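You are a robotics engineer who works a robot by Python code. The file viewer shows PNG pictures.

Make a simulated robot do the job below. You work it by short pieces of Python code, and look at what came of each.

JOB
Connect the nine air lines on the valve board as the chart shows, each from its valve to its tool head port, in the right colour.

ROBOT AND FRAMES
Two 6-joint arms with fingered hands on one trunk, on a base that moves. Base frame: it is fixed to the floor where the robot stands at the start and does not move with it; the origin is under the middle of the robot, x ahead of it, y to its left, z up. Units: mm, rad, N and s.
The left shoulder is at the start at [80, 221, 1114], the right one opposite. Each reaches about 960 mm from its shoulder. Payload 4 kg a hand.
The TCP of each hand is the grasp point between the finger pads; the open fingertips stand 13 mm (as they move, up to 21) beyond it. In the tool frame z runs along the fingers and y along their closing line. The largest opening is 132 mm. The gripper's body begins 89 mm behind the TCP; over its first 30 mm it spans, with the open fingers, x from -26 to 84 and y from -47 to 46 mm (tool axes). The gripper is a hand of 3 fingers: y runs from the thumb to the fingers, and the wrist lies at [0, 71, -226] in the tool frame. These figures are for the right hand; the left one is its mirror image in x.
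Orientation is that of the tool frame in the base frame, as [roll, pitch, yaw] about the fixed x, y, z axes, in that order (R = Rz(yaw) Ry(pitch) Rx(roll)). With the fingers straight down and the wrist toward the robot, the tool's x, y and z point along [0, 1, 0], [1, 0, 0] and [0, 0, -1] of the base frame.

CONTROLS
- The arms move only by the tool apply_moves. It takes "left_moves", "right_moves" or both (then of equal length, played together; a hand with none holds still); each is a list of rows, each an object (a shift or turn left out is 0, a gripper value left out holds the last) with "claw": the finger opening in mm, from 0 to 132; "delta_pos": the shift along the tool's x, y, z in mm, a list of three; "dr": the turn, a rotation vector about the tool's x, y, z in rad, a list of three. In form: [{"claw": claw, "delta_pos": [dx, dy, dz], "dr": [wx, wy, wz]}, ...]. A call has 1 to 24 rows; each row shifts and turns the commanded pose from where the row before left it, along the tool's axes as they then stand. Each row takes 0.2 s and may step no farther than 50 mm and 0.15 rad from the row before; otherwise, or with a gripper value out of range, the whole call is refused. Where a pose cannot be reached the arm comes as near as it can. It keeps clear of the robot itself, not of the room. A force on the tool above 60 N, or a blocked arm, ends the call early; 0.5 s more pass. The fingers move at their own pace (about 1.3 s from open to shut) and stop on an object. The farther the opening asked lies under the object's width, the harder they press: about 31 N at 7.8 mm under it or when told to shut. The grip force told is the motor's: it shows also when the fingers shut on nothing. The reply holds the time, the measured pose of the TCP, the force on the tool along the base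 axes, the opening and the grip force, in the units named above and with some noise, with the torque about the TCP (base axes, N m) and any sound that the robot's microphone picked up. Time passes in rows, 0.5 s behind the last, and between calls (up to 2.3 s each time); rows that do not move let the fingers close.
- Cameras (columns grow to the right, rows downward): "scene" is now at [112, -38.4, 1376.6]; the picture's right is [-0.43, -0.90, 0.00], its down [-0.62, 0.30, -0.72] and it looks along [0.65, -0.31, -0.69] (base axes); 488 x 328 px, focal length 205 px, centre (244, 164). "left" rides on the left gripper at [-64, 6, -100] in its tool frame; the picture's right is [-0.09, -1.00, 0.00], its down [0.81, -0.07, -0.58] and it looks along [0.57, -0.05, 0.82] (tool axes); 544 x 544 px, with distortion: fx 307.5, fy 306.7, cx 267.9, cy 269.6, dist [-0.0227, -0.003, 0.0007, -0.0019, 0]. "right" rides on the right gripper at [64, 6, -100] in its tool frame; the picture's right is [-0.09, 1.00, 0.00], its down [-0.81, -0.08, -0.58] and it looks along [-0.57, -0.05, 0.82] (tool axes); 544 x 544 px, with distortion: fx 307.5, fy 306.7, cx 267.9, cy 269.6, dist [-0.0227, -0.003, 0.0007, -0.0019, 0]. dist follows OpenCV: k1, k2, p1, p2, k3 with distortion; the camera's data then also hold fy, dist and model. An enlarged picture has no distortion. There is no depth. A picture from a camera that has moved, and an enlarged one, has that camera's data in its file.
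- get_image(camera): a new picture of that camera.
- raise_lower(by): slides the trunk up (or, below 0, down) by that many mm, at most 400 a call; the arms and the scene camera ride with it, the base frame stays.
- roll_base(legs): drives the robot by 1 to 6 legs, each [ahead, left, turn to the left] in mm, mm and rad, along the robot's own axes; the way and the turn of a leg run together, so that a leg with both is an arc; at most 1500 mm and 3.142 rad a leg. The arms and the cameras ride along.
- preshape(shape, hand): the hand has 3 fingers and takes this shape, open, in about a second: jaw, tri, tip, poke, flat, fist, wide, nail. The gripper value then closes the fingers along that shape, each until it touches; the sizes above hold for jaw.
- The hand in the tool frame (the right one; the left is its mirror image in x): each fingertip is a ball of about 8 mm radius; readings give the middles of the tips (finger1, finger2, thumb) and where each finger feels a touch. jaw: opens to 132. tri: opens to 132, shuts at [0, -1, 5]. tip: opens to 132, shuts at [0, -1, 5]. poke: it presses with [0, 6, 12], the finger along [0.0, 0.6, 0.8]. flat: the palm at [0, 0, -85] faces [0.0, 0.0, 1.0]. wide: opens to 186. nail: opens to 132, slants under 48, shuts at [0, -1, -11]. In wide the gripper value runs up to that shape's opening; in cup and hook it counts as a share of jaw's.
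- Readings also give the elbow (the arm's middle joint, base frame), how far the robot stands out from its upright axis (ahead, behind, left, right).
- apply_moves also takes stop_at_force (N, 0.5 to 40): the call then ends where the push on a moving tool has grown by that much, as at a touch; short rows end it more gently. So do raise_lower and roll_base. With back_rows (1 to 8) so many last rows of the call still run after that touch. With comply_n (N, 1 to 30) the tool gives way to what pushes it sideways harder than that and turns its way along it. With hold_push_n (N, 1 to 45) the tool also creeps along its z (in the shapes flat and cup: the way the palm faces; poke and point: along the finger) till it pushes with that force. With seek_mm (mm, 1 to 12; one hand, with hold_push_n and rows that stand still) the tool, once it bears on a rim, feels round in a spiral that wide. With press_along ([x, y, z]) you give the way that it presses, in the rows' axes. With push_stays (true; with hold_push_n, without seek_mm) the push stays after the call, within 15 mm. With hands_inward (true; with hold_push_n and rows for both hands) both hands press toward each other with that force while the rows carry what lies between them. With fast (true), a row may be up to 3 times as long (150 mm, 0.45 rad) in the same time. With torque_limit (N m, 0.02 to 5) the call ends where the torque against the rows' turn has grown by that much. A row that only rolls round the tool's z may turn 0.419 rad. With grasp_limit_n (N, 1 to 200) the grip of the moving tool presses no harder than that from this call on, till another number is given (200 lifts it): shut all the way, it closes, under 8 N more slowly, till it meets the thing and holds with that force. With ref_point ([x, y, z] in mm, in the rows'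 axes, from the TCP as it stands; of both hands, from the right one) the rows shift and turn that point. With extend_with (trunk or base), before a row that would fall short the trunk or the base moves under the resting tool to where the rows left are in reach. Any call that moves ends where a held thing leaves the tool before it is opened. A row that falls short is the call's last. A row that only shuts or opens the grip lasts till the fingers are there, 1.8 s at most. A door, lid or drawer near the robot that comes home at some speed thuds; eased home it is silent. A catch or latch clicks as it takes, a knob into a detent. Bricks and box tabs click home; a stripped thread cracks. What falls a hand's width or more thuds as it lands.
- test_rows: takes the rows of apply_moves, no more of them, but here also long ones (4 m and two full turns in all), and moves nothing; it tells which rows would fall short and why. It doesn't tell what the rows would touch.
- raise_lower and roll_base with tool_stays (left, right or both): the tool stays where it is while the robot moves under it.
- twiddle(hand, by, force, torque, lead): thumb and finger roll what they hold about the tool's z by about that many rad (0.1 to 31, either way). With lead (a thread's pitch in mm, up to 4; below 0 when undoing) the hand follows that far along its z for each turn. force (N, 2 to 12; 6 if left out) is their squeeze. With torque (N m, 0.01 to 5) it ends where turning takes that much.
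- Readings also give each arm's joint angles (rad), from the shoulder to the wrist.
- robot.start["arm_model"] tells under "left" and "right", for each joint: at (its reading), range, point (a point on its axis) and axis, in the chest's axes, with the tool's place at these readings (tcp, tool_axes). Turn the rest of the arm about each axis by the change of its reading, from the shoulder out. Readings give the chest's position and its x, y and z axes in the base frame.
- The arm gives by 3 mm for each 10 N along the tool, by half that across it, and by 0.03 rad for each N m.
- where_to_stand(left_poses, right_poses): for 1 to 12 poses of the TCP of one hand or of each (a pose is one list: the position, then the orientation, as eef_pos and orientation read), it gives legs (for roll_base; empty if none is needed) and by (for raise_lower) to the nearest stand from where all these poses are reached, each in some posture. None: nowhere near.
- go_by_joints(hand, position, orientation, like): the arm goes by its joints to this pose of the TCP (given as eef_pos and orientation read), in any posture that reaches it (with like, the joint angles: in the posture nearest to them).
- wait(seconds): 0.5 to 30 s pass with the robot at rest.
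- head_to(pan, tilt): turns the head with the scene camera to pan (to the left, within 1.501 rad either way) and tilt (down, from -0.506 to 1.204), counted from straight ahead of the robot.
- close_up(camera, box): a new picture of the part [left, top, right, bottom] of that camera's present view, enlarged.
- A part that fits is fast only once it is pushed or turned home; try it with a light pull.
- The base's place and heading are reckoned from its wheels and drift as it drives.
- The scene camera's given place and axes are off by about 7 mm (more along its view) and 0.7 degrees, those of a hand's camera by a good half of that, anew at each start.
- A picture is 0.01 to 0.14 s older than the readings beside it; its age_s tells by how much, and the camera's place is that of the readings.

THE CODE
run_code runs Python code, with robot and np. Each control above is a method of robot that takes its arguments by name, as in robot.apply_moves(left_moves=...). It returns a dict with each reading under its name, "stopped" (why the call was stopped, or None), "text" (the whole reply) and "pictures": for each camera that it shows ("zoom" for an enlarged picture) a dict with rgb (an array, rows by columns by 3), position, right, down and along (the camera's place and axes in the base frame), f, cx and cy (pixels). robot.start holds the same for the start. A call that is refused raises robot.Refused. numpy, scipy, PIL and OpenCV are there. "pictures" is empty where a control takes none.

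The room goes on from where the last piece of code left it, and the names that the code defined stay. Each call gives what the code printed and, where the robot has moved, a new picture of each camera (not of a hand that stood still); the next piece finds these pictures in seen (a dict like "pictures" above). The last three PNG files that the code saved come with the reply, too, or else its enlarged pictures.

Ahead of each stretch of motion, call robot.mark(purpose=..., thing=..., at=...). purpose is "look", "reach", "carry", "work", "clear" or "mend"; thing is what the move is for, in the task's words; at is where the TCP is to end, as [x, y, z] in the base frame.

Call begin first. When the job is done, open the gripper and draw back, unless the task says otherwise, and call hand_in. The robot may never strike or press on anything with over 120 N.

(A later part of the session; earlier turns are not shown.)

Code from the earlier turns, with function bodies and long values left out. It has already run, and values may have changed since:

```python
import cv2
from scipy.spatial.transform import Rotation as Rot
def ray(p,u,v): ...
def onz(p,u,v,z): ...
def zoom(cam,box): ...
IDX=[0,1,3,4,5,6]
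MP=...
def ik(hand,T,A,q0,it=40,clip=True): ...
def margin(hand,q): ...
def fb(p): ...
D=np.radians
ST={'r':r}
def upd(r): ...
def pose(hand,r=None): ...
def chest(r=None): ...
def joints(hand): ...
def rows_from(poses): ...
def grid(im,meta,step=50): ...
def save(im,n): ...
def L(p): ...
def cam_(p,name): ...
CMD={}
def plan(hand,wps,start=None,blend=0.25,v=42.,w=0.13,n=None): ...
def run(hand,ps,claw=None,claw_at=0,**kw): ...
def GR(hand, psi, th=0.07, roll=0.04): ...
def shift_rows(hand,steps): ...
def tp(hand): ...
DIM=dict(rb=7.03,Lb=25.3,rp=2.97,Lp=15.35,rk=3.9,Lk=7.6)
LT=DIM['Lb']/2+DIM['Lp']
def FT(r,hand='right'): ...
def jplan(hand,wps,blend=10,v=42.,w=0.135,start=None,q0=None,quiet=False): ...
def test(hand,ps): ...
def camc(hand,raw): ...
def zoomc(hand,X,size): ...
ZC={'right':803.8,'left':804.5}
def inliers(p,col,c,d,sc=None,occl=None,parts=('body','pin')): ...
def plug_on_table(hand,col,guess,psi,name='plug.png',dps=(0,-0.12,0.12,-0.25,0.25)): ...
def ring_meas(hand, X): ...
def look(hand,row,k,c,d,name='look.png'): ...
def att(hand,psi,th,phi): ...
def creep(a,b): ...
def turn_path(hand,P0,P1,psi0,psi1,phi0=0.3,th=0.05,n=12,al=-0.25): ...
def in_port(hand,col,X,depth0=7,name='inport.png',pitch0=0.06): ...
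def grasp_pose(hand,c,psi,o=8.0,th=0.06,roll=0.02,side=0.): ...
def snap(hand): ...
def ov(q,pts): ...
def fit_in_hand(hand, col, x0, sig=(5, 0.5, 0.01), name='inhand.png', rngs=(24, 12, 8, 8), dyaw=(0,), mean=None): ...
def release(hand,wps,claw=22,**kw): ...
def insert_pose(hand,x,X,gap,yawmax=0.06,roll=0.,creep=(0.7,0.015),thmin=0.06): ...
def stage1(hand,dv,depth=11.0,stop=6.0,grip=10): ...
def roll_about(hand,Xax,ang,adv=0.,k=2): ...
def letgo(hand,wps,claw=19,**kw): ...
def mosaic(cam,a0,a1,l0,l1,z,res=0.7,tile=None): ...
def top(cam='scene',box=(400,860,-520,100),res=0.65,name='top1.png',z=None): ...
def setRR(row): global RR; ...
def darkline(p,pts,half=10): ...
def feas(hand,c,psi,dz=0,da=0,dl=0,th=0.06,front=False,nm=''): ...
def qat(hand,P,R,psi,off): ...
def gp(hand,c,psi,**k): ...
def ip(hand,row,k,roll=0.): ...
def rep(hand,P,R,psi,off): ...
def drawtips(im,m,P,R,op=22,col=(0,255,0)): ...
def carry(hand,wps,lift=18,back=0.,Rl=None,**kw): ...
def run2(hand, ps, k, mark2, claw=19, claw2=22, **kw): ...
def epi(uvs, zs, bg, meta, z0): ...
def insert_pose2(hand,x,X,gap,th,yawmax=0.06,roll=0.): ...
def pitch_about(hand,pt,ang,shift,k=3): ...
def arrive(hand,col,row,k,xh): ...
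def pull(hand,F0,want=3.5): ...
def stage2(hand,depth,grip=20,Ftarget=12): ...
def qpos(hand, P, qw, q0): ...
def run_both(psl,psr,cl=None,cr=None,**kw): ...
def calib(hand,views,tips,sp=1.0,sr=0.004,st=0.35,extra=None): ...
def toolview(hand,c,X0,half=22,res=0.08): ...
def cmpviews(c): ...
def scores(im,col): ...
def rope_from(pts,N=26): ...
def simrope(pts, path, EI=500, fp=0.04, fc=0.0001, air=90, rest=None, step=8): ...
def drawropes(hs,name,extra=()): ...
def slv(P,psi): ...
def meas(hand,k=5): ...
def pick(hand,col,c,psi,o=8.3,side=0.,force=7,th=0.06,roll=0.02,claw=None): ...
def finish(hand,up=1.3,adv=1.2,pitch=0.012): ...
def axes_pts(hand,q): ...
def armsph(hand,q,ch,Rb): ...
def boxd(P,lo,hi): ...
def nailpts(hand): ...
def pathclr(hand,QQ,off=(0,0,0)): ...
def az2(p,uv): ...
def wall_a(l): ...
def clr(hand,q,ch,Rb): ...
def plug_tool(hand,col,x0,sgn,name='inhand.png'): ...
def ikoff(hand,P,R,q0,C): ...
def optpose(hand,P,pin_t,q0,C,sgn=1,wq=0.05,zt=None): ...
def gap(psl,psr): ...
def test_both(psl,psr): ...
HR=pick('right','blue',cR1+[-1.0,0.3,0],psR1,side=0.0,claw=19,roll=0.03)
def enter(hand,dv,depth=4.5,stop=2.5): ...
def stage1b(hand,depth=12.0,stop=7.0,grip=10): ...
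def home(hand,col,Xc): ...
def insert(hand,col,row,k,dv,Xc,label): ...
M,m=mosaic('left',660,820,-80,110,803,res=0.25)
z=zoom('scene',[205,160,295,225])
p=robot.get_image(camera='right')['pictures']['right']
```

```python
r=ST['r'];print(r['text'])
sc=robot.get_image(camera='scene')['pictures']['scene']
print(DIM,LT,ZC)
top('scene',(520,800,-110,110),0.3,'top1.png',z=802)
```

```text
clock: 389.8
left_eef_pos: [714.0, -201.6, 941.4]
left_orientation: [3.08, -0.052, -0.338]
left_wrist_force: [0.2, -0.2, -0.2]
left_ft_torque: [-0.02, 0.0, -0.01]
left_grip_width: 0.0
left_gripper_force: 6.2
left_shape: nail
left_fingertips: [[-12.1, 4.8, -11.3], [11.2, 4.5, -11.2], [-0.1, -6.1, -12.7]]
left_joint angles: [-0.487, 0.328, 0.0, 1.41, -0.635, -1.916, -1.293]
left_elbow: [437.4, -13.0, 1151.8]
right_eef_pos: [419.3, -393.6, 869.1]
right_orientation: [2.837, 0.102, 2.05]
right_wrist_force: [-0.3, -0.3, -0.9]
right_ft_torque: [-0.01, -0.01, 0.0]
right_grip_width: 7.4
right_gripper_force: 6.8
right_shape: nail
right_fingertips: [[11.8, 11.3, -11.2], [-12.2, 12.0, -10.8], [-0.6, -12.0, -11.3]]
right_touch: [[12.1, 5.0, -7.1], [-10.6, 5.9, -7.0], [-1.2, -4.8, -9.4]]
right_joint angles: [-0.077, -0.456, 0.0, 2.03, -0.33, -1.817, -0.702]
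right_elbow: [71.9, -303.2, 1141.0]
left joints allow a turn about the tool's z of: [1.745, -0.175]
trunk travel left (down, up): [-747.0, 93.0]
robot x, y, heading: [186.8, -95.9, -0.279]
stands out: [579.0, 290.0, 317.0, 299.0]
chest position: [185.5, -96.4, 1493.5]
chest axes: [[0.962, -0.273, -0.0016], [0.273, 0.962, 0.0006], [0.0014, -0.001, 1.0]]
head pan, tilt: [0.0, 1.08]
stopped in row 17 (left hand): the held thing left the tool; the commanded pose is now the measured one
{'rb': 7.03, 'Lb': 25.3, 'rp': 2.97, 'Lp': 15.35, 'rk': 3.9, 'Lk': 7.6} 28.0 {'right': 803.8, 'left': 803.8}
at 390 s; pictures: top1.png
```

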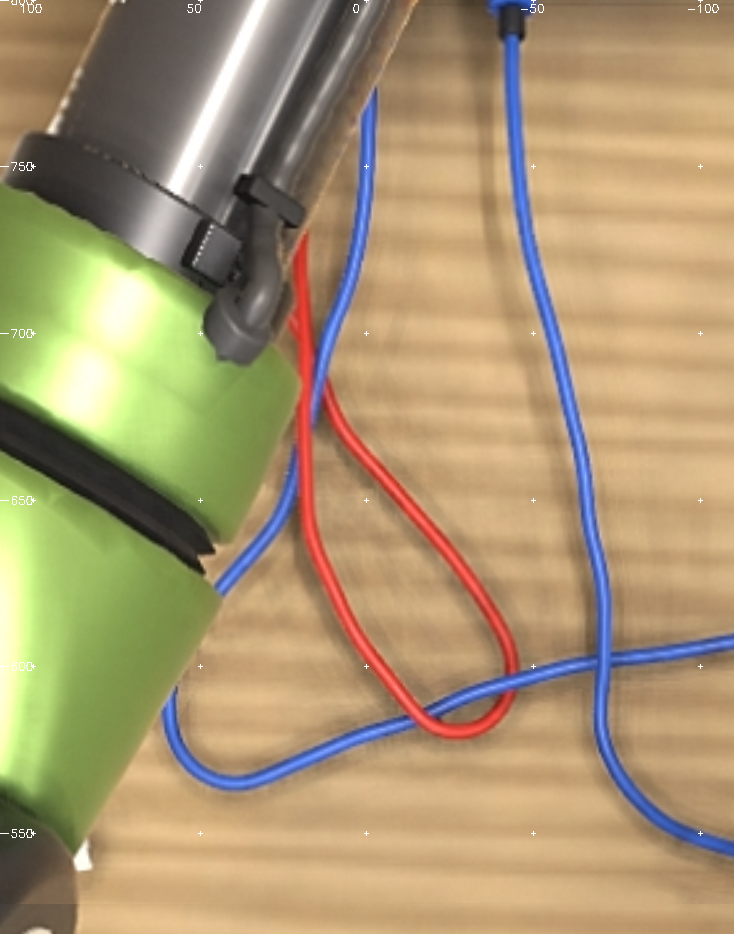

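```python
print(MP['left'][5][IDX].round(2))
hand='left'
for P,psi in [((622,9,798),0.4),((622,9,798),0.2),((558,-8,810),0.7),((558,-8,810),0.4),((540,-27,805),0.5),((600,8,798),0.5),((530,-58,805),1.57),((530,12,798),1.57),((530,12,798),1.2)]:
    for dz in (0,80):
        q,e,ch,Rb=qat('left',P,GR('left',psi,0.05,-0.01),psi,np.array([0,0,dz]))
        print(P,psi,dz,q[IDX].round(2),round(margin('left',q),2),round(e,4),{k:round(v) for k,v in clr('left',q,ch,Rb).items()})
```

```text
[[-1.87  1.87]
 [-1.15  2.16]
 [ 0.03  2.57]
 [-2.86  2.86]
 [-2.01  2.01]
 [-3.    3.  ]]
(622, 9, 798) 0.4 0 [-0.6   0.18  1.18 -0.42 -1.93 -0.59] 0.08 0.0 {'board': 97, 'wall': 312, 'chart': 26}
(622, 9, 798) 0.4 80 [-0.6   0.33  0.7  -0.4  -1.63 -0.46] 0.38 0.0 {'board': 94, 'wall': 312, 'chart': 26}
(622, 9, 798) 0.2 0 [-0.62  0.15  1.22 -0.51 -1.86 -0.76] 0.14 0.0 {'board': 111, 'wall': 327, 'chart': 32}
(622, 9, 798) 0.2 80 [-0.62  0.29  0.77 -0.49 -1.59 -0.6 ] 0.42 0.0 {'board': 108, 'wall': 327, 'chart': 32}
(558, -8, 810) 0.7 0 [-0.67  0.08  1.34 -0.19 -2.11 -0.22] -0.1 0.0 {'board': 140, 'wall': 355, 'chart': 52}
(558, -8, 810) 0.7 80 [-0.67  0.19  0.95 -0.17 -1.83 -0.16] 0.18 0.0 {'board': 138, 'wall': 355, 'chart': 52}
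(558, -8, 810) 0.4 0 [-0.72  0.05  1.37 -0.36 -2.04 -0.49] -0.04 0.0 {'board': 160, 'wall': 358, 'chart': 38}
(558, -8, 810) 0.4 80 [-0.72  0.15  1.   -0.33 -1.78 -0.39] 0.22 0.0 {'board': 158, 'wall': 358, 'chart': 38}
(540, -27, 805) 0.5 0 [-0.77  0.07  1.34 -0.26 -2.07 -0.33] -0.06 0.0 {'board': 169, 'wall': 358, 'chart': 64}
(540, -27, 805) 0.5 80 [-0.77  0.17  0.95 -0.23 -1.8  -0.25] 0.21 0.0 {'board': 167, 'wall': 358, 'chart': 64}
(600, 8, 798) 0.5 0 [-0.61  0.14  1.23 -0.36 -1.99 -0.48] 0.02 0.0 {'board': 111, 'wall': 327, 'chart': 16}
(600, 8, 798) 0.5 80 [-0.61  0.28  0.78 -0.33 -1.69 -0.37] 0.31 0.0 {'board': 108, 'wall': 327, 'chart': 16}
(530, -58, 805) 1.57 0 [-0.66  0.1   1.31  0.41 -1.99  0.73] 0.02 0.0 {'board': 131, 'wall': 349, 'chart': 123}
(530, -58, 805) 1.57 80 [-0.66  0.21  0.9   0.38 -1.72  0.61] 0.29 0.0 {'board': 131, 'wall': 351, 'chart': 123}
(530, 12, 798) 1.57 0 [-0.51 -0.01  1.4   0.32 -2.04  0.58] -0.03 0.0 {'board': 132, 'wall': 350, 'chart': 53}
(530, 12, 798) 1.57 80 [-0.51  0.1   1.03  0.29 -1.77  0.49] 0.23 0.0 {'board': 132, 'wall': 352, 'chart': 53}
(530, 12, 798) 1.2 0 [-0.58  0.01  1.39  0.11 -2.1   0.25] -0.09 0.0 {'board': 138, 'wall': 358, 'chart': 61}
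(530, 12, 798) 1.2 80 [-0.58  0.11  1.01  0.1  -1.82  0.22] 0.18 0.0 {'board': 139, 'wall': 358, 'chart': 61}
at 390 s; pictures: none, as the robot has not moved
```

```python
hand='left'
scA=cam_(zoom('scene',[222,172,262,199]),'scene'); 
robot.mark(purpose='mend',thing='dropped red line of valve 1',at=L([622,9,832]))
r=upd(robot.raise_lower(by=78,tool_stays='both'));print(r['stopped'],chest()[0],pose('left')[0],pose('right')[0],r['right_grip_width'])
for h in('left','right'): print(h,(pose(h)[0]-CMD[h][0]).round(1),Rot.from_matrix(pose(h)[1].T@CMD[h][1]).magnitude())
Rc=GR('left',0.40,0.05,-0.01)
ps=jplan('left',[(np.array([690,6,925.]),GR('left',0.15,0.05,0.0)),(np.array([628,9,862.]),Rc),(np.array([622,9,830.]),Rc)],v=38)
print(pathclr('left',ST['info']['QQ'][::6]));ok=test('left',ps)
```

```text
None [ 205.944  -43.124 1571.   ] [742.53   -0.457 942.1  ] [ 511.023 -263.806  868.9  ] 7.2
left [ 0.6 -1.8  0.7] 0.0
right [-1.  -1.8  0.9] 0.007249875799497365
rows 7 margin 0.12 err 0.1 arm {'wall': 232, 'board': 54, 'chart': 80, 'table': 151} hand {'table': 18, 'wall': 257, 'chart': 31, 'board': 39} end q [-0.59  0.24  0.95 -0.41 -1.78 -0.52]
{'board': 32, 'wall': 229, 'chart': 17}
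every row is in reach
at 393 s; pictures: scene, 1220_zoom.png
```

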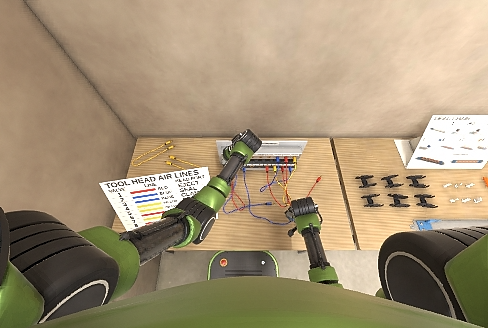

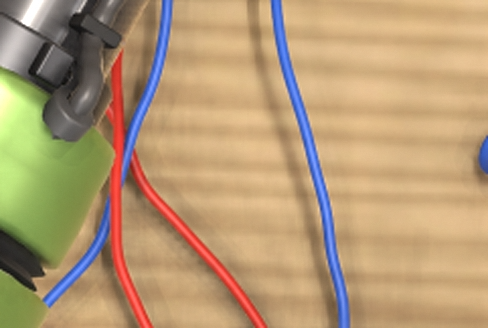

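```python
CMD['left']=(CMD['left'][0]+[0.6,-1.8,0.7],CMD['left'][1]);CMD['right']=(CMD['right'][0]+[-1,-1.8,0.3],CMD['right'][1])
Rc=GR('left',0.33,0.05,-0.01)
ps=jplan('left',[(np.array([690,-3,925.]),GR('left',0.1,0.05,0.0)),(np.array([630,0,865.]),GR('left',0.25,0.05,-0.01)),(np.array([622,8,830.]),Rc)],v=36)
print(pathclr('left',ST['info']['QQ'][::4]))
if test('left',ps):
    r=run('left',ps,claw=17)
    print(FT(r,'left'),pose('left')[0])
    zA=zoomc('left',np.array([622,9,805.]),260);save(zA['rgb'],'l.png')
```

```text
rows 7 margin 0.15 err 0.1 arm {'wall': 231, 'board': 54, 'chart': 84, 'table': 151} hand {'table': 18, 'wall': 258, 'chart': 33, 'board': 40} end q [-0.61  0.23  0.97 -0.44 -1.76 -0.58]
{'board': 31, 'wall': 229, 'chart': 20}
every row is in reach
(array([ 0.934, -0.358,  0.2  ]), array([-0.018,  0.026, -0.01 ])) [621.554   8.189 830.5  ]
at 398 s; pictures: scene, left, l.png
```

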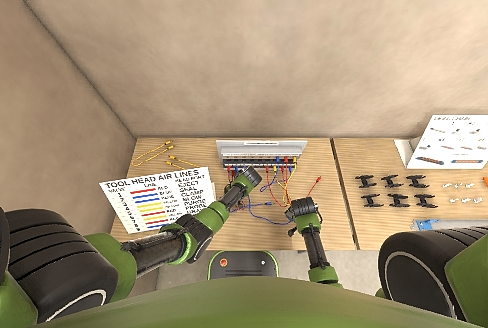

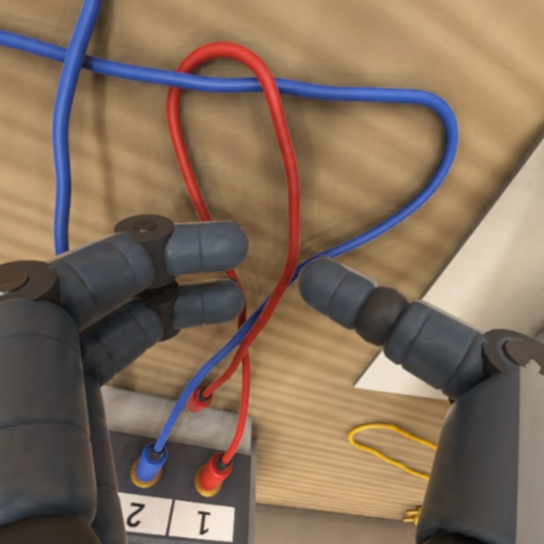

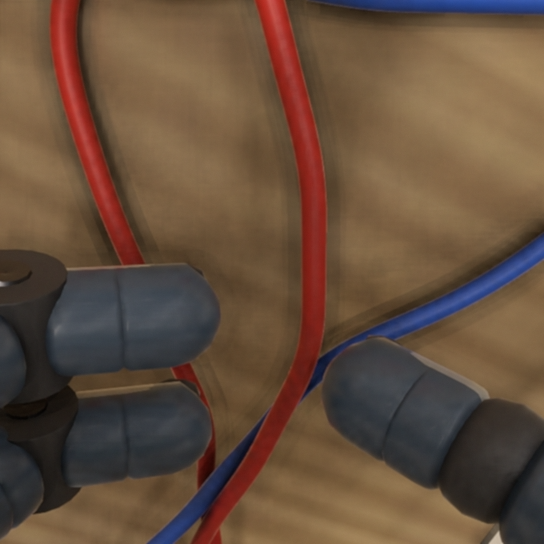

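```python
def redrun(p,v,u0,rng=40):
    f=p['rgb'][v-2:v+3].astype(float).mean(0);s=(f[:,0]-f[:,1])/(f.sum(1)+10)
    a,b=max(0,u0-rng),u0+rng;seg=s[a:b];i=np.argmax(seg);bg=np.median(np.r_[seg[:6],seg[-6:]]);thr=0.5*(np.percentile(seg[max(0,i-6):i+7],60)+bg)
    l=i
    while l>0 and seg[l]>thr:l-=1
    r_=i
    while r_<len(seg)-1 and seg[r_]>thr:r_+=1
    ul=l+(thr-seg[l])/(seg[l+1]-seg[l]);ur=r_-(thr-seg[r_])/(seg[r_-1]-seg[r_])
    return a+ul,a+ur
def cordw(p,v,u0):
    ul,ur=redrun(p,v,u0);u1=np.mean(redrun(p,v-10,int((ul+ur)/2)));u2=np.mean(redrun(p,v+10,int((ul+ur)/2)))
    d0=ray(p,(ul+ur)/2,v)[1];t=ray(p,u2,v+10)[1]-ray(p,u1,v-10)[1];t/=np.linalg.norm(t);nn=np.cross(d0,t)
    return (ul+ur)/2,abs((ray(p,ur,v)[1]-ray(p,ul,v)[1])@nn)
for v,u in [(100,75),(150,90),(200,108),(235,122)]:
    uc,w=cordw(zA,v,u);X=onz(zA,uc,v,800.2);print('first',X.round(1),round(w*np.linalg.norm(X-zA['position']),2))
Dm=np.mean([cordw(zA,v,u)[1]*np.linalg.norm(onz(zA,cordw(zA,v,u)[0],v,800.2)-zA['position']) for v,u in [(100,75),(150,90),(200,108),(235,122)]])
for v,u in [(30,277),(70,287),(110,298),(150,307),(190,312),(230,314),(270,314),(310,312),(410,278),(470,248)]:
    uc,w=cordw(zA,v,u);o,d=ray(zA,uc,v);print('second',v,(o+d*Dm/w).round(1),onz(zA,uc,v,805).round(1))
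```

```text
first [606.2 -36.9 800.2] 4.27
first [613.9 -32.2 800.2] 4.25
first [622.2 -26.6 800.2] 4.37
first [628.4 -21.9 800.2] 4.25
second 30 [580.4  -9.2 805.6] [580.5  -9.2 805. ]
second 70 [584.6  -5.5 808.2] [585.2  -5.1 805. ]
second 110 [589.6  -1.2 807.9] [590.3  -0.7 805. ]
second 150 [594.4   2.8 810.2] [595.9   4.  805. ]
second 190 [600.    6.7 811.5] [602.2   8.3 805. ]
second 230 [605.6   9.5 814.4] [609.4  12.3 805. ]
second 270 [612.4  12.9 815.4] [617.4  16.3 805. ]
second 310 [620.   16.7 815.9] [626.1  20.7 805. ]
second 410 [645.7  22.2 816.3] [654.9  27.  805. ]
second 470 [720.   34.8 767.5] [680.9  20.9 805. ]
at 398 s; pictures: none, as the robot has not moved
```

```python
def colrun(p,v,u0,col,rng=60):
    f=p['rgb'][v-3:v+4].astype(float).mean(0);s=((f[:,0]-f[:,1]) if col=='red' else (f[:,2]-f[:,0]))/(f.sum(1)+10)
    i=int(u0);pk=np.median(s[max(0,i-4):i+5]);bg=0.09 if col=='red' else -0.2;thr=0.5*(pk+bg)
    l=i
    while l>0 and s[l]>thr:l-=1
    r_=i
    while r_<len(s)-1 and s[r_]>thr:r_+=1
    return l+(thr-s[l])/(s[l+1]-s[l]),r_-(thr-s[r_])/(s[r_-1]-s[r_])
ims=[];Z=[]
for X in ([606,-37,800.2],[625,17,815],[665,22,814],[705,20,812]):
    z=zoomc('left',np.array(X,float),90);Z.append(z);ims.append(z['rgb'])
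save(np.concatenate([np.concatenate(ims[:2],1),np.concatenate(ims[2:],1)],0),'l.png')
```

```text
at 398 s; pictures: l.png
```

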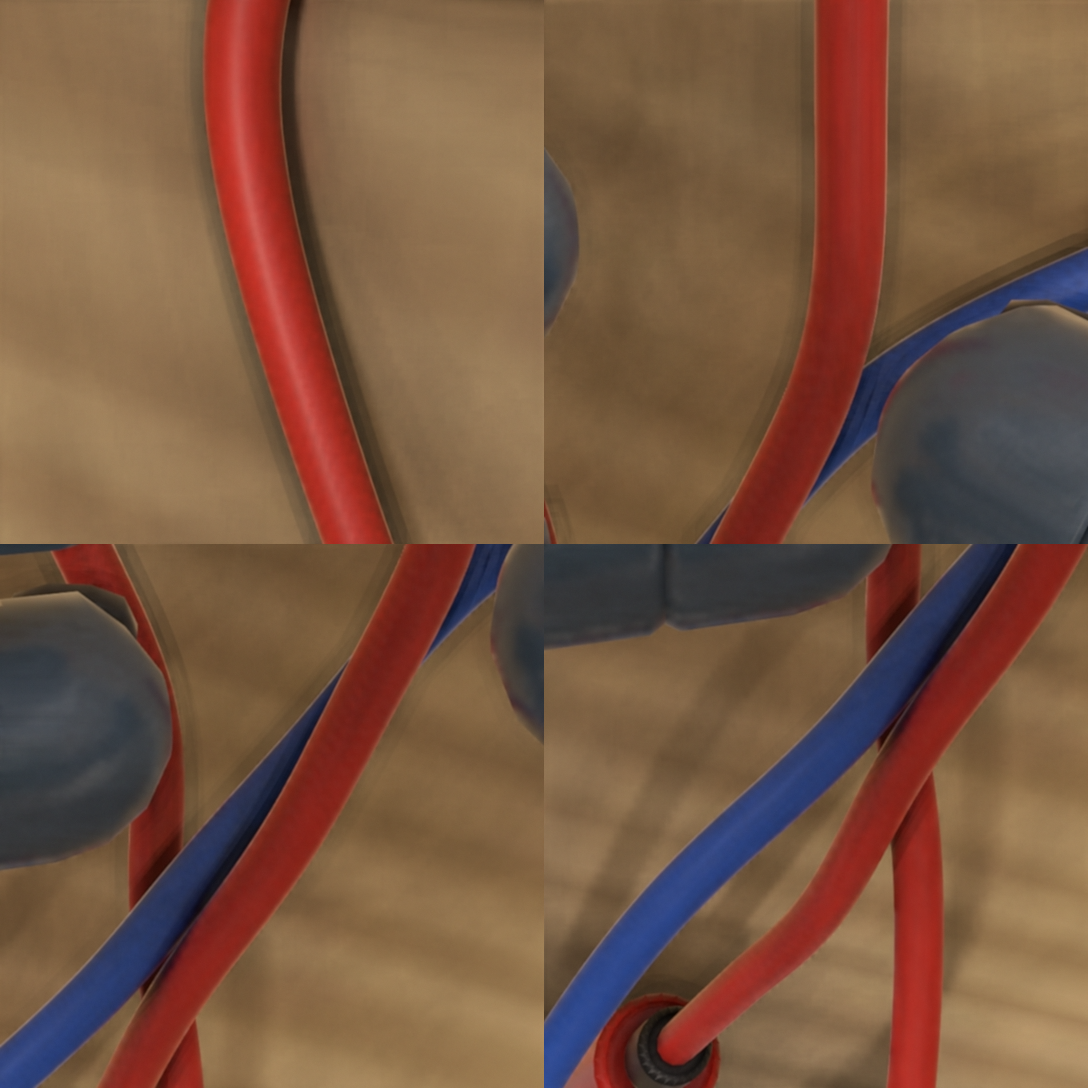

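```python
print(Z[3]['position'].round(1))
for nm,(u,v) in dict(xred=(905-544,778-544),xblue=(897-544,680-544),knee=(820-544,915-544)).items():
    print(nm,[onz(Z[3],u,v,zz).round(1).tolist() for zz in(802,806,810,814)])
def cw(p,v,u0,col='red'):
    ul,ur=colrun(p,v,u0,col);uc=(ul+ur)/2;u1=np.mean(colrun(p,v-14,uc,col));u2=np.mean(colrun(p,v+14,uc,col))
    d0=ray(p,uc,v)[1];t=ray(p,u2,v+14)[1]-ray(p,u1,v-14)[1];t/=np.linalg.norm(t);nn=np.cross(d0,t)
    return uc,abs((ray(p,ur,v)[1]-ray(p,ul,v)[1])@nn)
DD=[]
for v,u in[(200,254),(300,280),(400,310),(500,340)]:
    uc,w=cw(Z[0],v,u);X=onz(Z[0],uc,v,800.2);DD.append(w*np.linalg.norm(X-Z[0]['position']));print(X.round(1),round(DD[-1],2))
Dm=np.mean(DD)
for i,v,u in[(1,50,308),(1,150,307),(1,250,305),(1,320,298),(2,150,365),(2,220,332),(2,300,287),(2,380,230),(3,330,305),(3,420,220),(3,400,373),(3,500,371)]:
    uc,w=cw(Z[i],v,u);o,d=ray(Z[i],uc,v);print(i,v,(o+d*Dm/w).round(1),'| at l=21:',(o+d*(21-o[1])/d[1]).round(1))
for i,v,u in[(3,250,280),(3,330,190),(3,430,75)]:
    uc,w=cw(Z[i],v,u,'blue');o,d=ray(Z[i],uc,v);print('blue',i,v,(o+d*Dm/w).round(1))
```

```text
[562.9 -21.2 918.3]
xred [[709.0, 29.5, 802.0], [704.0, 27.8, 806.0], [699.0, 26.1, 810.0], [694.0, 24.3, 814.0]]
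xblue [[695.2, 23.3, 802.0], [690.7, 21.8, 806.0], [686.1, 20.2, 810.0], [681.6, 18.7, 814.0]]
knee [[735.2, 29.8, 802.0], [729.3, 28.1, 806.0], [723.3, 26.3, 810.0], [717.4, 24.6, 814.0]]
[601.9 -39.2 800.2] 4.28
[607.1 -36.4 800.2] 4.3
[612.4 -33.1 800.2] 4.32
[618.1 -29.4 800.2] 4.37
1 50 [608.7  11.1 815.2] | at l=21: [622.8  21.  783.4]
1 150 [614.2  13.7 817. ] | at l=21: [624.9  21.  795.9]
1 250 [620.2  16.5 818.6] | at l=21: [627.   21.  806.7]
1 320 [625.6  18.6 818.3] | at l=21: [629.3  21.  812.4]
2 150 [644.6  20.8 820.1] | at l=21: [645.   21.  819.6]
2 220 [651.   20.8 821.3] | at l=21: [651.4  21.  820.9]
2 300 [660.2  21.2 821.4] | at l=21: [659.8  21.  821.8]
2 380 [668.7  20.  823.1] | at l=21: [671.4  21.  820.7]
3 330 [713.1  25.3 811.9] | at l=21: [699.   21.  821.8]
3 420 [729.   22.8 813.2] | at l=21: [722.1  21.  817.5]
3 400 [704.7  30.4 823.1] | at l=21: [679.   21.  840.4]
3 500 [711.2  32.8 828.9] | at l=21: [678.8  21.  848.5]
blue 3 250 [672.6   7.5 835.2]
blue 3 330 [686.8   5.3 833.8]
blue 3 430 [707.1   3.6 831.3]
at 398 s; pictures: none, as the robot has not moved
```

```python
Rp=GR('left',-0.02,0.03,0.0)
ps=plan('left',[(np.array([658,20.5,832.]),Rp),(np.array([661,21,822.]),Rp),(np.array([661,21,811.5]),Rp)],v=18,blend=0.08)
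print(len(ps));ch,Rb=chest()
q=ik('left',Rb.T@(ps[-1][0]-ch),Rb.T@Rp,joints('left'),clip=False)[0];print(margin('left',q),clr('left',q,ch,Rb))
if test('left',ps):
    r=run('left',ps);print(FT(r,'left'),pose('left')[0],r.get('left_touch'),r['left_fingertips'])
    zB=zoomc('left',np.array([655,21,821.]),130);save(zB['rgb'],'l.png')
```

```text
7
0.5023893835001165 {'board': np.float64(91.10157320246353), 'wall': np.float64(299.6229425450657), 'chart': np.float64(50.31660484896378)}
every row is in reach
(array([ 0.715,  0.411, -0.4  ]), array([-0.032,  0.001,  0.   ])) [660.788  21.943 812.6  ] None [[-12.0, 16.2, -11.0], [12.1, 16.0, -10.7], [-0.6, -17.8, -12.3]]
at 399 s; pictures: scene, left, l.png
```

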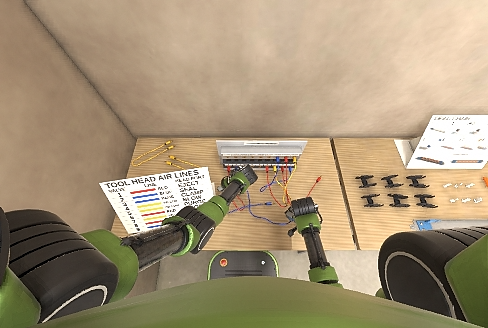

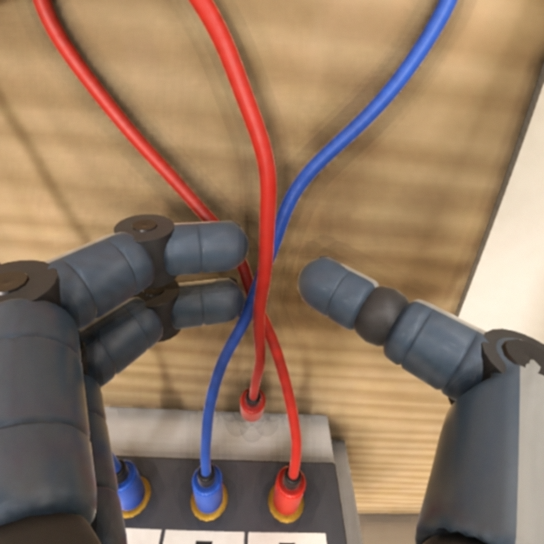

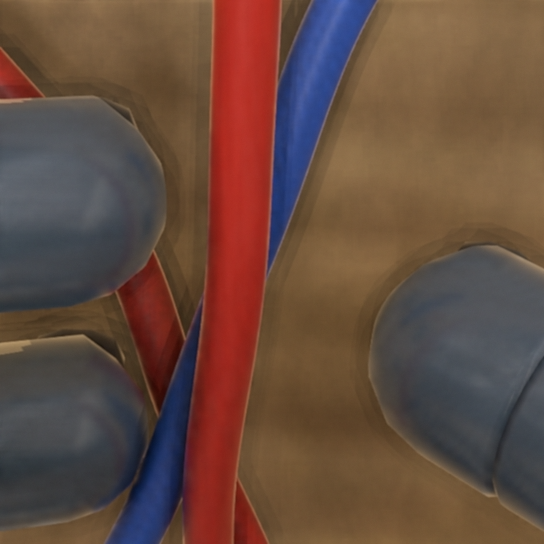

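```python
T,A=CMD['left']
for v,u in[(40,246),(100,244),(160,241),(220,238),(300,234),(360,227),(420,219)]:
    uc,w=cw(zB,v,u);o,d=ray(zB,uc,v);X=o+d*Dm/w;print(v,X.round(1),(A.T@(X-T)).round(1))
# blue widths, with a threshold of its own
f=zB['rgb'].astype(float)
for v,u in[(40,320),(500,150),(520,142)]:
    row=f[v-2:v+3].mean(0);s=(row[:,2]-row[:,0])/(row.sum(1)+10);print(v,np.round(s[u-45:u+45:3],2))
```

```text
40 [635.6  17.5 821.1] [-25.    4.  -10.4]
100 [639.8  17.6 821.8] [-20.8   3.8 -10.9]
160 [644.6  17.8 821.9] [-16.    3.6 -10.9]
220 [649.3  18.  822.5] [-11.3   3.3 -11.3]
300 [656.6  18.1 822.7] [ -4.    3.  -11.3]
360 [663.9  17.9 821.2] [ 3.2  3.  -9.6]
420 [671.   17.6 820.7] [10.3  3.2 -8.9]
40 [-0.44 -0.23 -0.22 -0.19 -0.19 -0.19 -0.07  0.09  0.22  0.26  0.29  0.3   0.3   0.3   0.3   0.27  0.24  0.24  0.27  0.31  0.33  0.34  0.34  0.35
  0.34  0.32  0.26  0.04 -0.16 -0.19]
500 [ 0.1   0.08 -0.   -0.12 -0.2  -0.23 -0.22 -0.1   0.14  0.31  0.36  0.36  0.35  0.33  0.32  0.31  0.3   0.31  0.31  0.3   0.3   0.3   0.33  0.26
  0.08 -0.11 -0.14 -0.26 -0.36 -0.45]
520 [-0.22 -0.22 -0.21 -0.21 -0.21 -0.21 -0.14 -0.01  0.13  0.21  0.26  0.3   0.32  0.33  0.32  0.31  0.3   0.32  0.34  0.33  0.31  0.29  0.27  0.23
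  0.1  -0.15 -0.24 -0.23 -0.19 -0.21]
at 399 s; pictures: none, as the robot has not moved
```

```python
T,A=CMD['left'];sh=A@np.array([0,3.4,0.3])
rows=shift_rows('left',[sh/2,sh/2]);rows[0]['claw']=1.0
r=upd(robot.apply_moves(left_moves=rows+[{}],grasp_limit_n=4));CMD['left']=(T+sh,A)
print(r['stopped'],r['left_grip_width'],r['left_gripper_force'],r['left_fingertips'],r.get('left_touch'),FT(r,'left'))
zB=zoomc('left',np.array([657,18,821.]),150);save(zB['rgb'],'l.png')
```

```text
None 0.0 4.1 [[-11.9, 5.1, -8.1], [12.4, 7.2, -9.2], [0.1, -10.5, -9.2]] None (array([0.399, 0.425, 0.3  ]), array([ 0.012, -0.007, -0.01 ]))
at 402 s; pictures: scene, left, l.png
```

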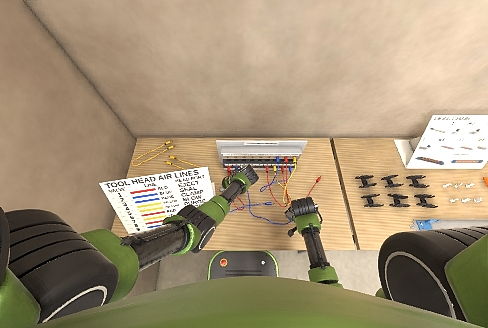

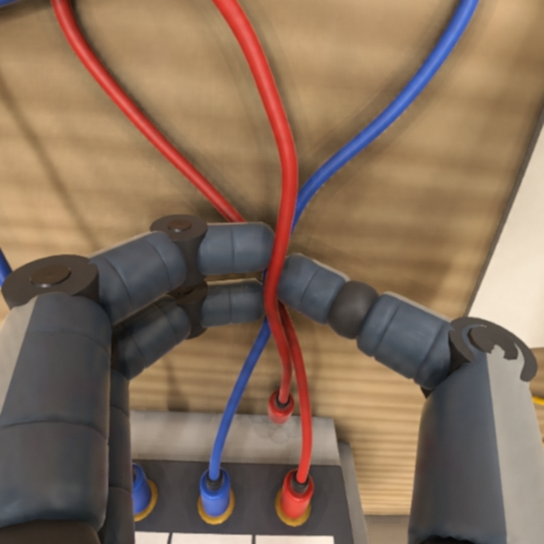

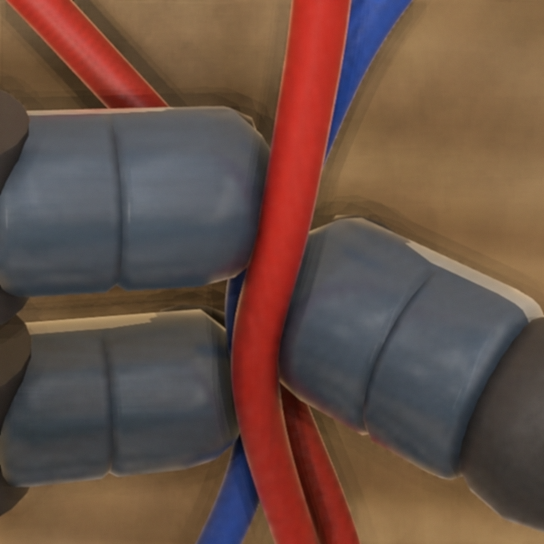

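```python
T,A=CMD['left']
ps=plan('left',[(T+[-3,1,20],A),(T+[-10,1,36],A)],v=12,blend=0.05)
r=run('left',ps);print(r['stopped'],r['left_grip_width'],r['left_gripper_force'],r['left_fingertips'],r.get('left_touch'),FT(r,'left'))
```

```text
off target [ 3.549 -2.295  0.4  ] 0.006415729641654986
None 0.0 4.3 [[-12.0, 6.9, -10.2], [12.4, 7.2, -9.2], [0.1, -8.3, -10.9]] None (array([ 5.657, -1.614, -1.3  ]), array([ 0.03 ,  0.113, -0.05 ]))
at 404 s; pictures: scene, left
```

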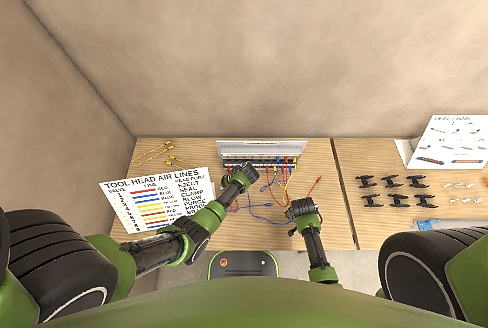

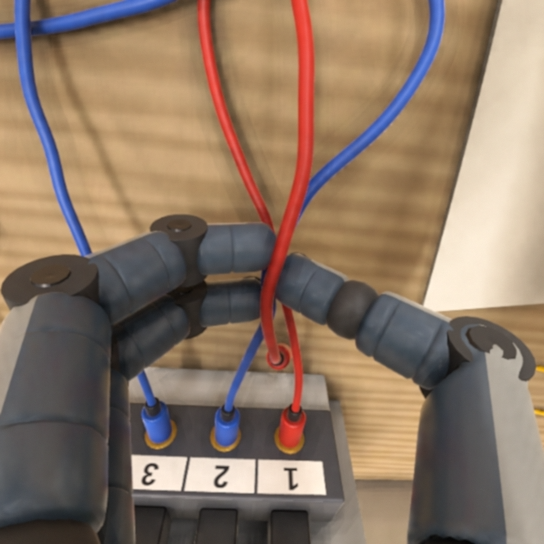

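```python
CMD['left']=pose('left')
T,A=CMD['left']
z1=zoom('left',[215,205,335,325]);z2=zoom('left',[200,300,340,440])
save(np.concatenate([z1['rgb'],z2['rgb']],1),'l.png');print(T)
```

```text
[654.49   16.306 847.6  ]
at 404 s; pictures: l.png
```

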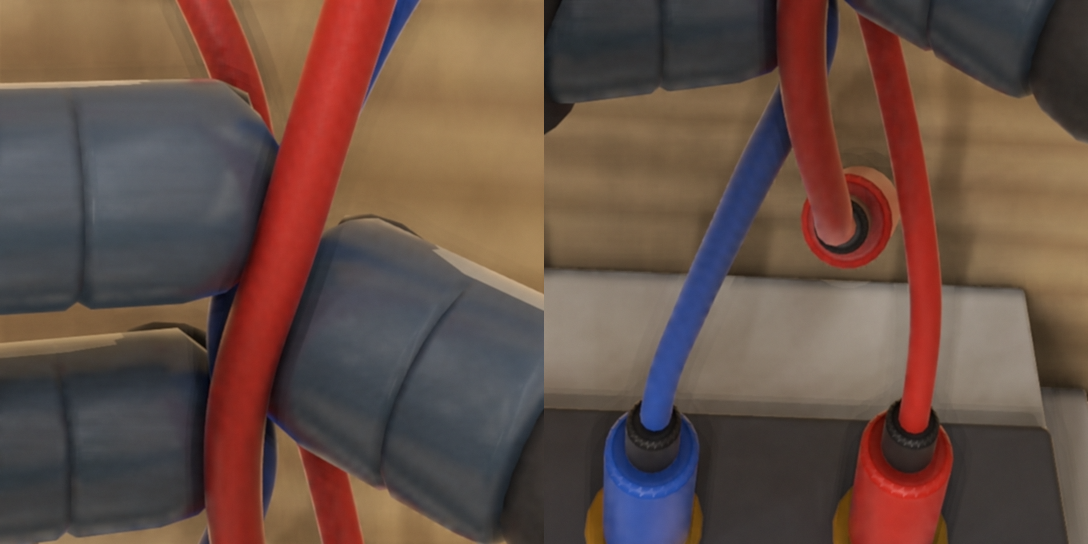

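```python
T,A=CMD['left']
r=upd(robot.apply_moves(left_moves=[{'claw':1.0},{},{}],grasp_limit_n=1));print(r['stopped'],r['left_gripper_force'],r['left_fingertips'],FT(r,'left')[0],pose('left')[0])
if FT(r,'left')[0][0]<4:
    st=[np.array([0.3,0,5.])]*6
    r=upd(robot.apply_moves(left_moves=shift_rows('left',st),stop_at_force=3));print(r['stopped'],r['left_gripper_force'],r['left_fingertips'],FT(r,'left')[0],pose('left')[0])
CMD['left']=(pose('left')[0],A)
z1=zoom('left',[215,205,335,325]);z2=zoom('left',[180,280,360,460])
save(np.concatenate([z1['rgb'],z2['rgb']],1),'l.png')
```

```text
None 1.0 [[-12.0, 6.9, -10.2], [11.7, 7.5, -9.9], [0.6, -8.7, -11.7]] [ 6.707 -1.066 -1.19 ] [653.968  16.677 847.8  ]
at 404 s; pictures: scene, l.png
```

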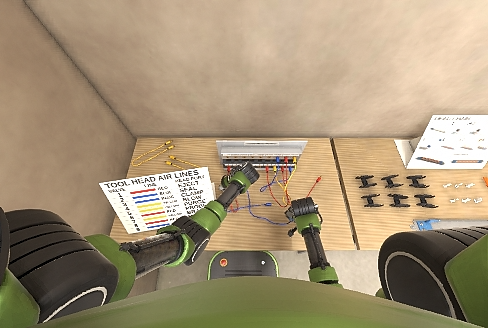

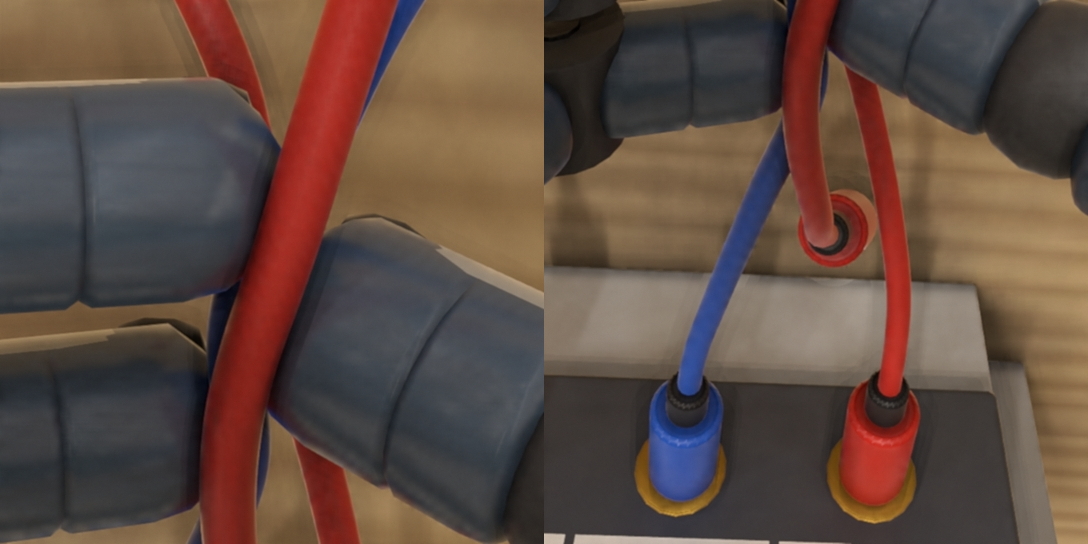

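```python
T,A=CMD['left']
ps=plan('left',[(np.array([659,17,838.]),A),(np.array([659,17.5,816.]),A)],v=12,blend=0.05)
rows=rows_from(ps)+[{'claw':11}]+shift_rows('left',[np.array([-1.5,0,2.5]),np.array([-1.5,0,2.5])])
r=upd(robot.apply_moves(left_moves=rows,grasp_limit_n=4));CMD['left']=(ps[-1][0]+[-3,0,5],A)
print(r['stopped'],r['left_grip_width'],r['left_fingertips'],FT(r,'left')[0],pose('left')[0],CMD['left'][0])
zB=zoomc('left',np.array([650,18,821.]),130);save(zB['rgb'],'l.png')
```

```text
None 11.4 [[-12.7, 13.4, -10.6], [11.5, 14.0, -11.3], [0.3, -14.6, -11.2]] [-0.467  0.179 -0.2  ] [652.325  20.265 820.2  ] [656.   17.5 821. ]
at 407 s; pictures: scene, left, l.png
```

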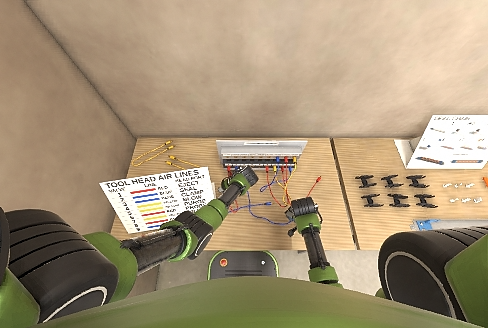

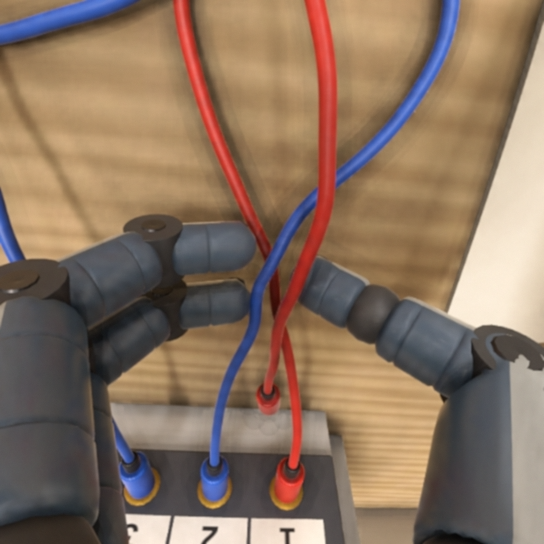

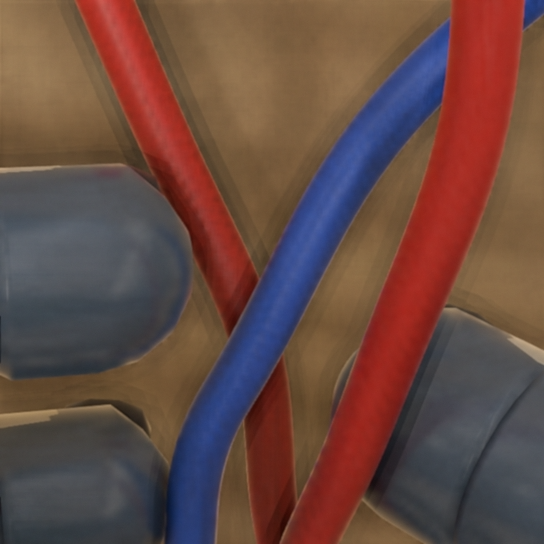

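```python
CMD['left']=((pose('left')[0]+tp('left')[0])/2,CMD['left'][1]);T,A=CMD['left'];print(T)
def colrun(p,v,u0,col,rng=60):
    f=p['rgb'][v-3:v+4].astype(float).mean(0);s=((f[:,0]-f[:,1]) if col=='red' else (f[:,2]-f[:,0]))/(f.sum(1)+10)
    i=int(u0);pk=np.median(s[max(0,i-4):i+5]);thr=0.5*(pk+0.09) if col=='red' else 0.03
    l=i
    while l>0 and s[l]>thr:l-=1
    r_=i
    while r_<len(s)-1 and s[r_]>thr:r_+=1
    return l+(thr-s[l])/(s[l+1]-s[l]),r_-(thr-s[r_])/(s[r_-1]-s[r_])
def trace(p,col,vs,skip=0):
    out=[]
    for v,u in vs:
        try:
            uc,w=cw(p,v,u,col);o,d=ray(p,uc,v);X=o+d*Dm/w;out.append(X);print(col,v,X.round(1),(A.T@(X-T)).round(1))
        except Exception as e:print(v,e)
    return np.array(out)
zB=camc('left',zoom('left',[200,150,380,330]));save(zB['rgb'],'l.png')
zC=camc('left',zoom('left',[200,290,340,430]));save(np.concatenate([zB['rgb'],zC['rgb']],1),'l.png')
```

```text
[651.493  20.697 819.6  ]
at 407 s; pictures: l.png
```

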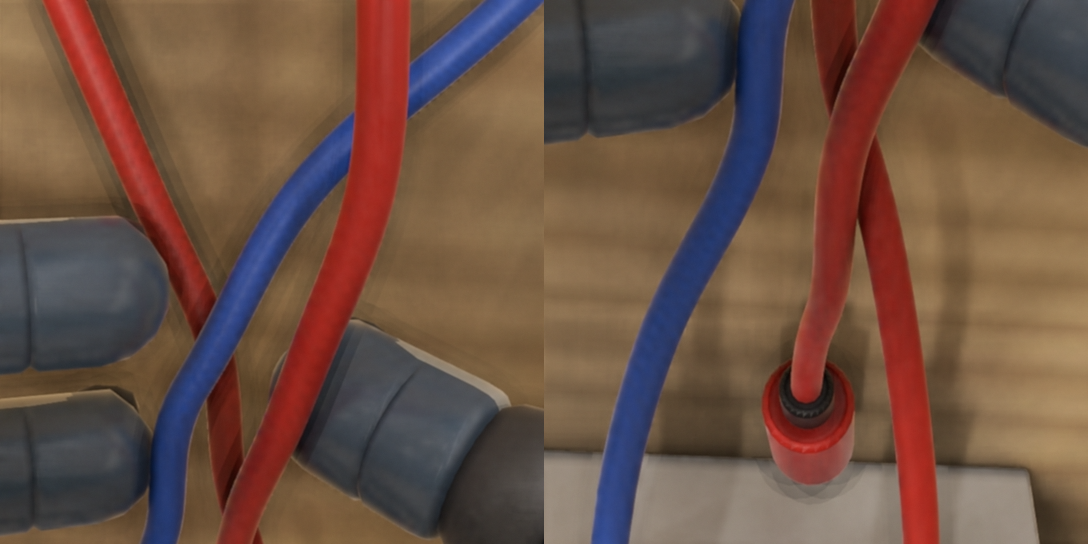

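```python
trace(zB,'red',[(30,384),(90,383),(200,370),(270,348),(480,262)]);trace(zB,'blue',[(200,300),(260,257),(350,213),(420,177),(480,168)])
trace(zC,'red',[(70,337),(250,289),(330,275)]);trace(zC,'blue',[(60,217),(150,207),(250,158),(350,107)]);
```

```text
red 30 [610.2  30.5 832.9] [-40.9  -9.2 -14.7]
red 90 [615.4  31.5 832.5] [-35.8 -10.2 -14.1]
red 200 [625.   31.8 834. ] [-26.2 -10.7 -15.3]
red 270 [632.5  31.  834. ] [-18.6 -10.  -15. ]
red 480 [668.7  27.  826. ] [17.3 -6.6 -5.9]
blue 200 [633.1  27.8 819. ] [-18.5  -6.8  -0. ]
blue 260 [639.9  24.3 820.7] [-11.6  -3.4  -1.5]
blue 350 [652.5  20.1 821.1] [ 1.   0.5 -1.5]
blue 420 [659.3  16.3 826.2] [ 8.1  4.3 -6.3]
blue 480 [604.1  12.7 892.4] [-44.8   8.8 -74.4]
red 70 [667.7  27.1 826.6] [16.4 -6.6 -6.4]
red 250 [704.7  26.4 819.8] [53.1 -6.5  1.6]
red 330 [726.7  26.1 816.2] [75.  -6.5  5.9]
blue 60 [696.3  12.8 796.8] [44.1  7.2 24.3]
blue 150 [679.   15.3 827.6] [27.8  5.  -7.1]
blue 250 [692.   10.9 830.3] [41.   9.2 -9.3]
blue 350 [703.7   6.3 835. ] [ 52.9  13.6 -13.6]
at 407 s; pictures: none, as the robot has not moved
```

```python
T,A=CMD['left']
G=lambda psi:GR('left',psi,0.03,0.0)
wps=[(np.array([649,20,868.]),A),(np.array([636,16,903.]),A),(np.array([592,6,912.]),G(0.2))]
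s0=(T+[0,0.5,12],A)
ps=jplan('left',wps,start=s0,v=22,blend=8);print(pathclr('left',ST['info']['QQ'][::4]))
wp2=[(np.array([550,-8,900.]),G(0.9)),(np.array([531,-35,865.]),G(1.45)),(np.array([528,-65,803.]),G(1.65))]
ps2=jplan('left',wp2,start=ps[-1],q0=ST['info']['q'],v=22,blend=8);print(pathclr('left',ST['info']['QQ'][::4]),gap(ps+ps2,[CMD['right']]))
rows=shift_rows('left',[np.array([0,0.25,6.])]*2)+[{},{'claw':0}]
r=upd(robot.apply_moves(left_moves=rows,grasp_limit_n=4));CMD['left']=s0
print(r['stopped'],r['left_grip_width'],r['left_gripper_force'],r['left_fingertips'],FT(r,'left')[0],pose('left')[0])
z1=zoom('left',[195,180,365,350]);save(z1['rgb'],'l.png')
```

```text
rows 7 margin 0.0 err 0.1 arm {'wall': 319, 'board': 104, 'chart': 61, 'table': 140} hand {'table': 29, 'wall': 336, 'chart': 23, 'board': 117} end q [-0.66  0.06  1.44 -0.5  -2.   -0.8 ]
{'board': 102, 'wall': 310, 'chart': 10}
rows 14 margin -0.15 err 0.1 arm {'wall': 364, 'board': 151, 'chart': 116, 'table': 119} hand {'table': -9, 'wall': 387, 'chart': 53, 'board': 168} end q [-0.66  0.19  0.94  0.43 -1.69  0.68]
{'board': 137, 'wall': 352, 'chart': 43} 53
None 0.0 3.7 [[-11.7, 3.8, -10.2], [12.2, 3.8, -10.7], [-0.4, -5.1, -11.1]] [-0.213 -0.019  0.04 ] [652.242  19.825 832.5  ]
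at 409 s; pictures: scene, left, l.png
```

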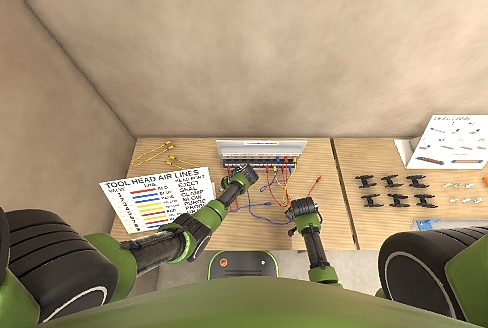

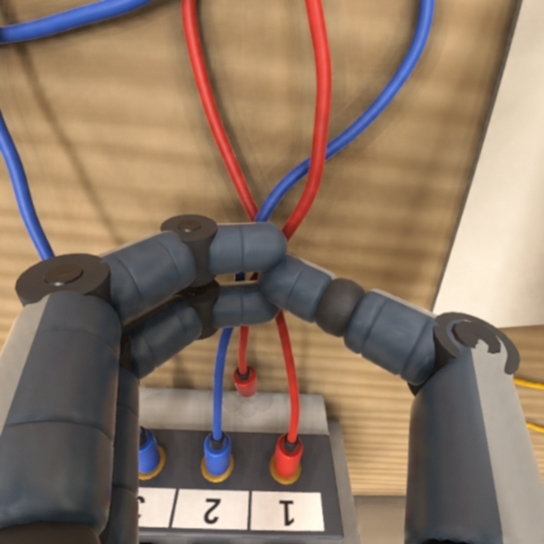

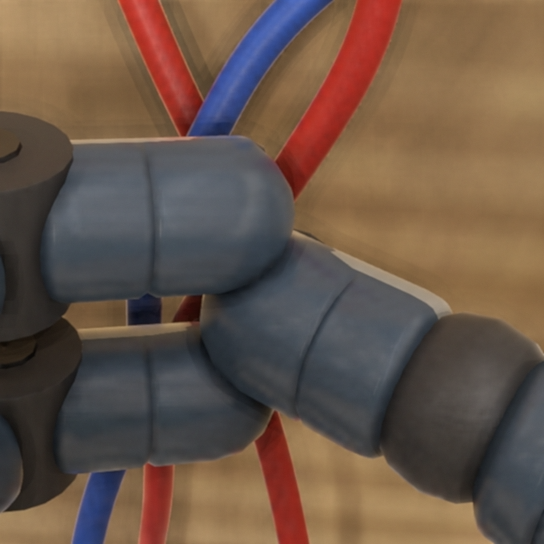

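```python
CMD['left']=(np.array([651.9,20.4,832.]),CMD['left'][1]);T,A=CMD['left']
Rp=GR('left',0.3,0.03,0.0)
ps=jplan('left',[(np.array([612,20,832.]),Rp)],v=16,blend=0);print(pathclr('left',ST['info']['QQ'][::4]))
M,m=mosaic('left',570,640,-30,70,812,res=0.2);save(grid(M,m),'top1.png')
zB=camc('left',zoom('left',[230,0,400,170]));zC=camc('left',zoom('left',[230,90,400,260]));save(np.concatenate([zB['rgb'],zC['rgb']],1),'l.png')
```

```text
rows 5 margin 0.24 err 0.0 arm {'wall': 318, 'board': 103, 'chart': 62, 'table': 141} hand {'table': 20, 'wall': 339, 'chart': 17, 'board': 120} end q [-0.59  0.17  1.05 -0.45 -1.77 -0.64]
{'board': 102, 'wall': 309, 'chart': 6}
at 409 s; pictures: top1.png, l.png
```

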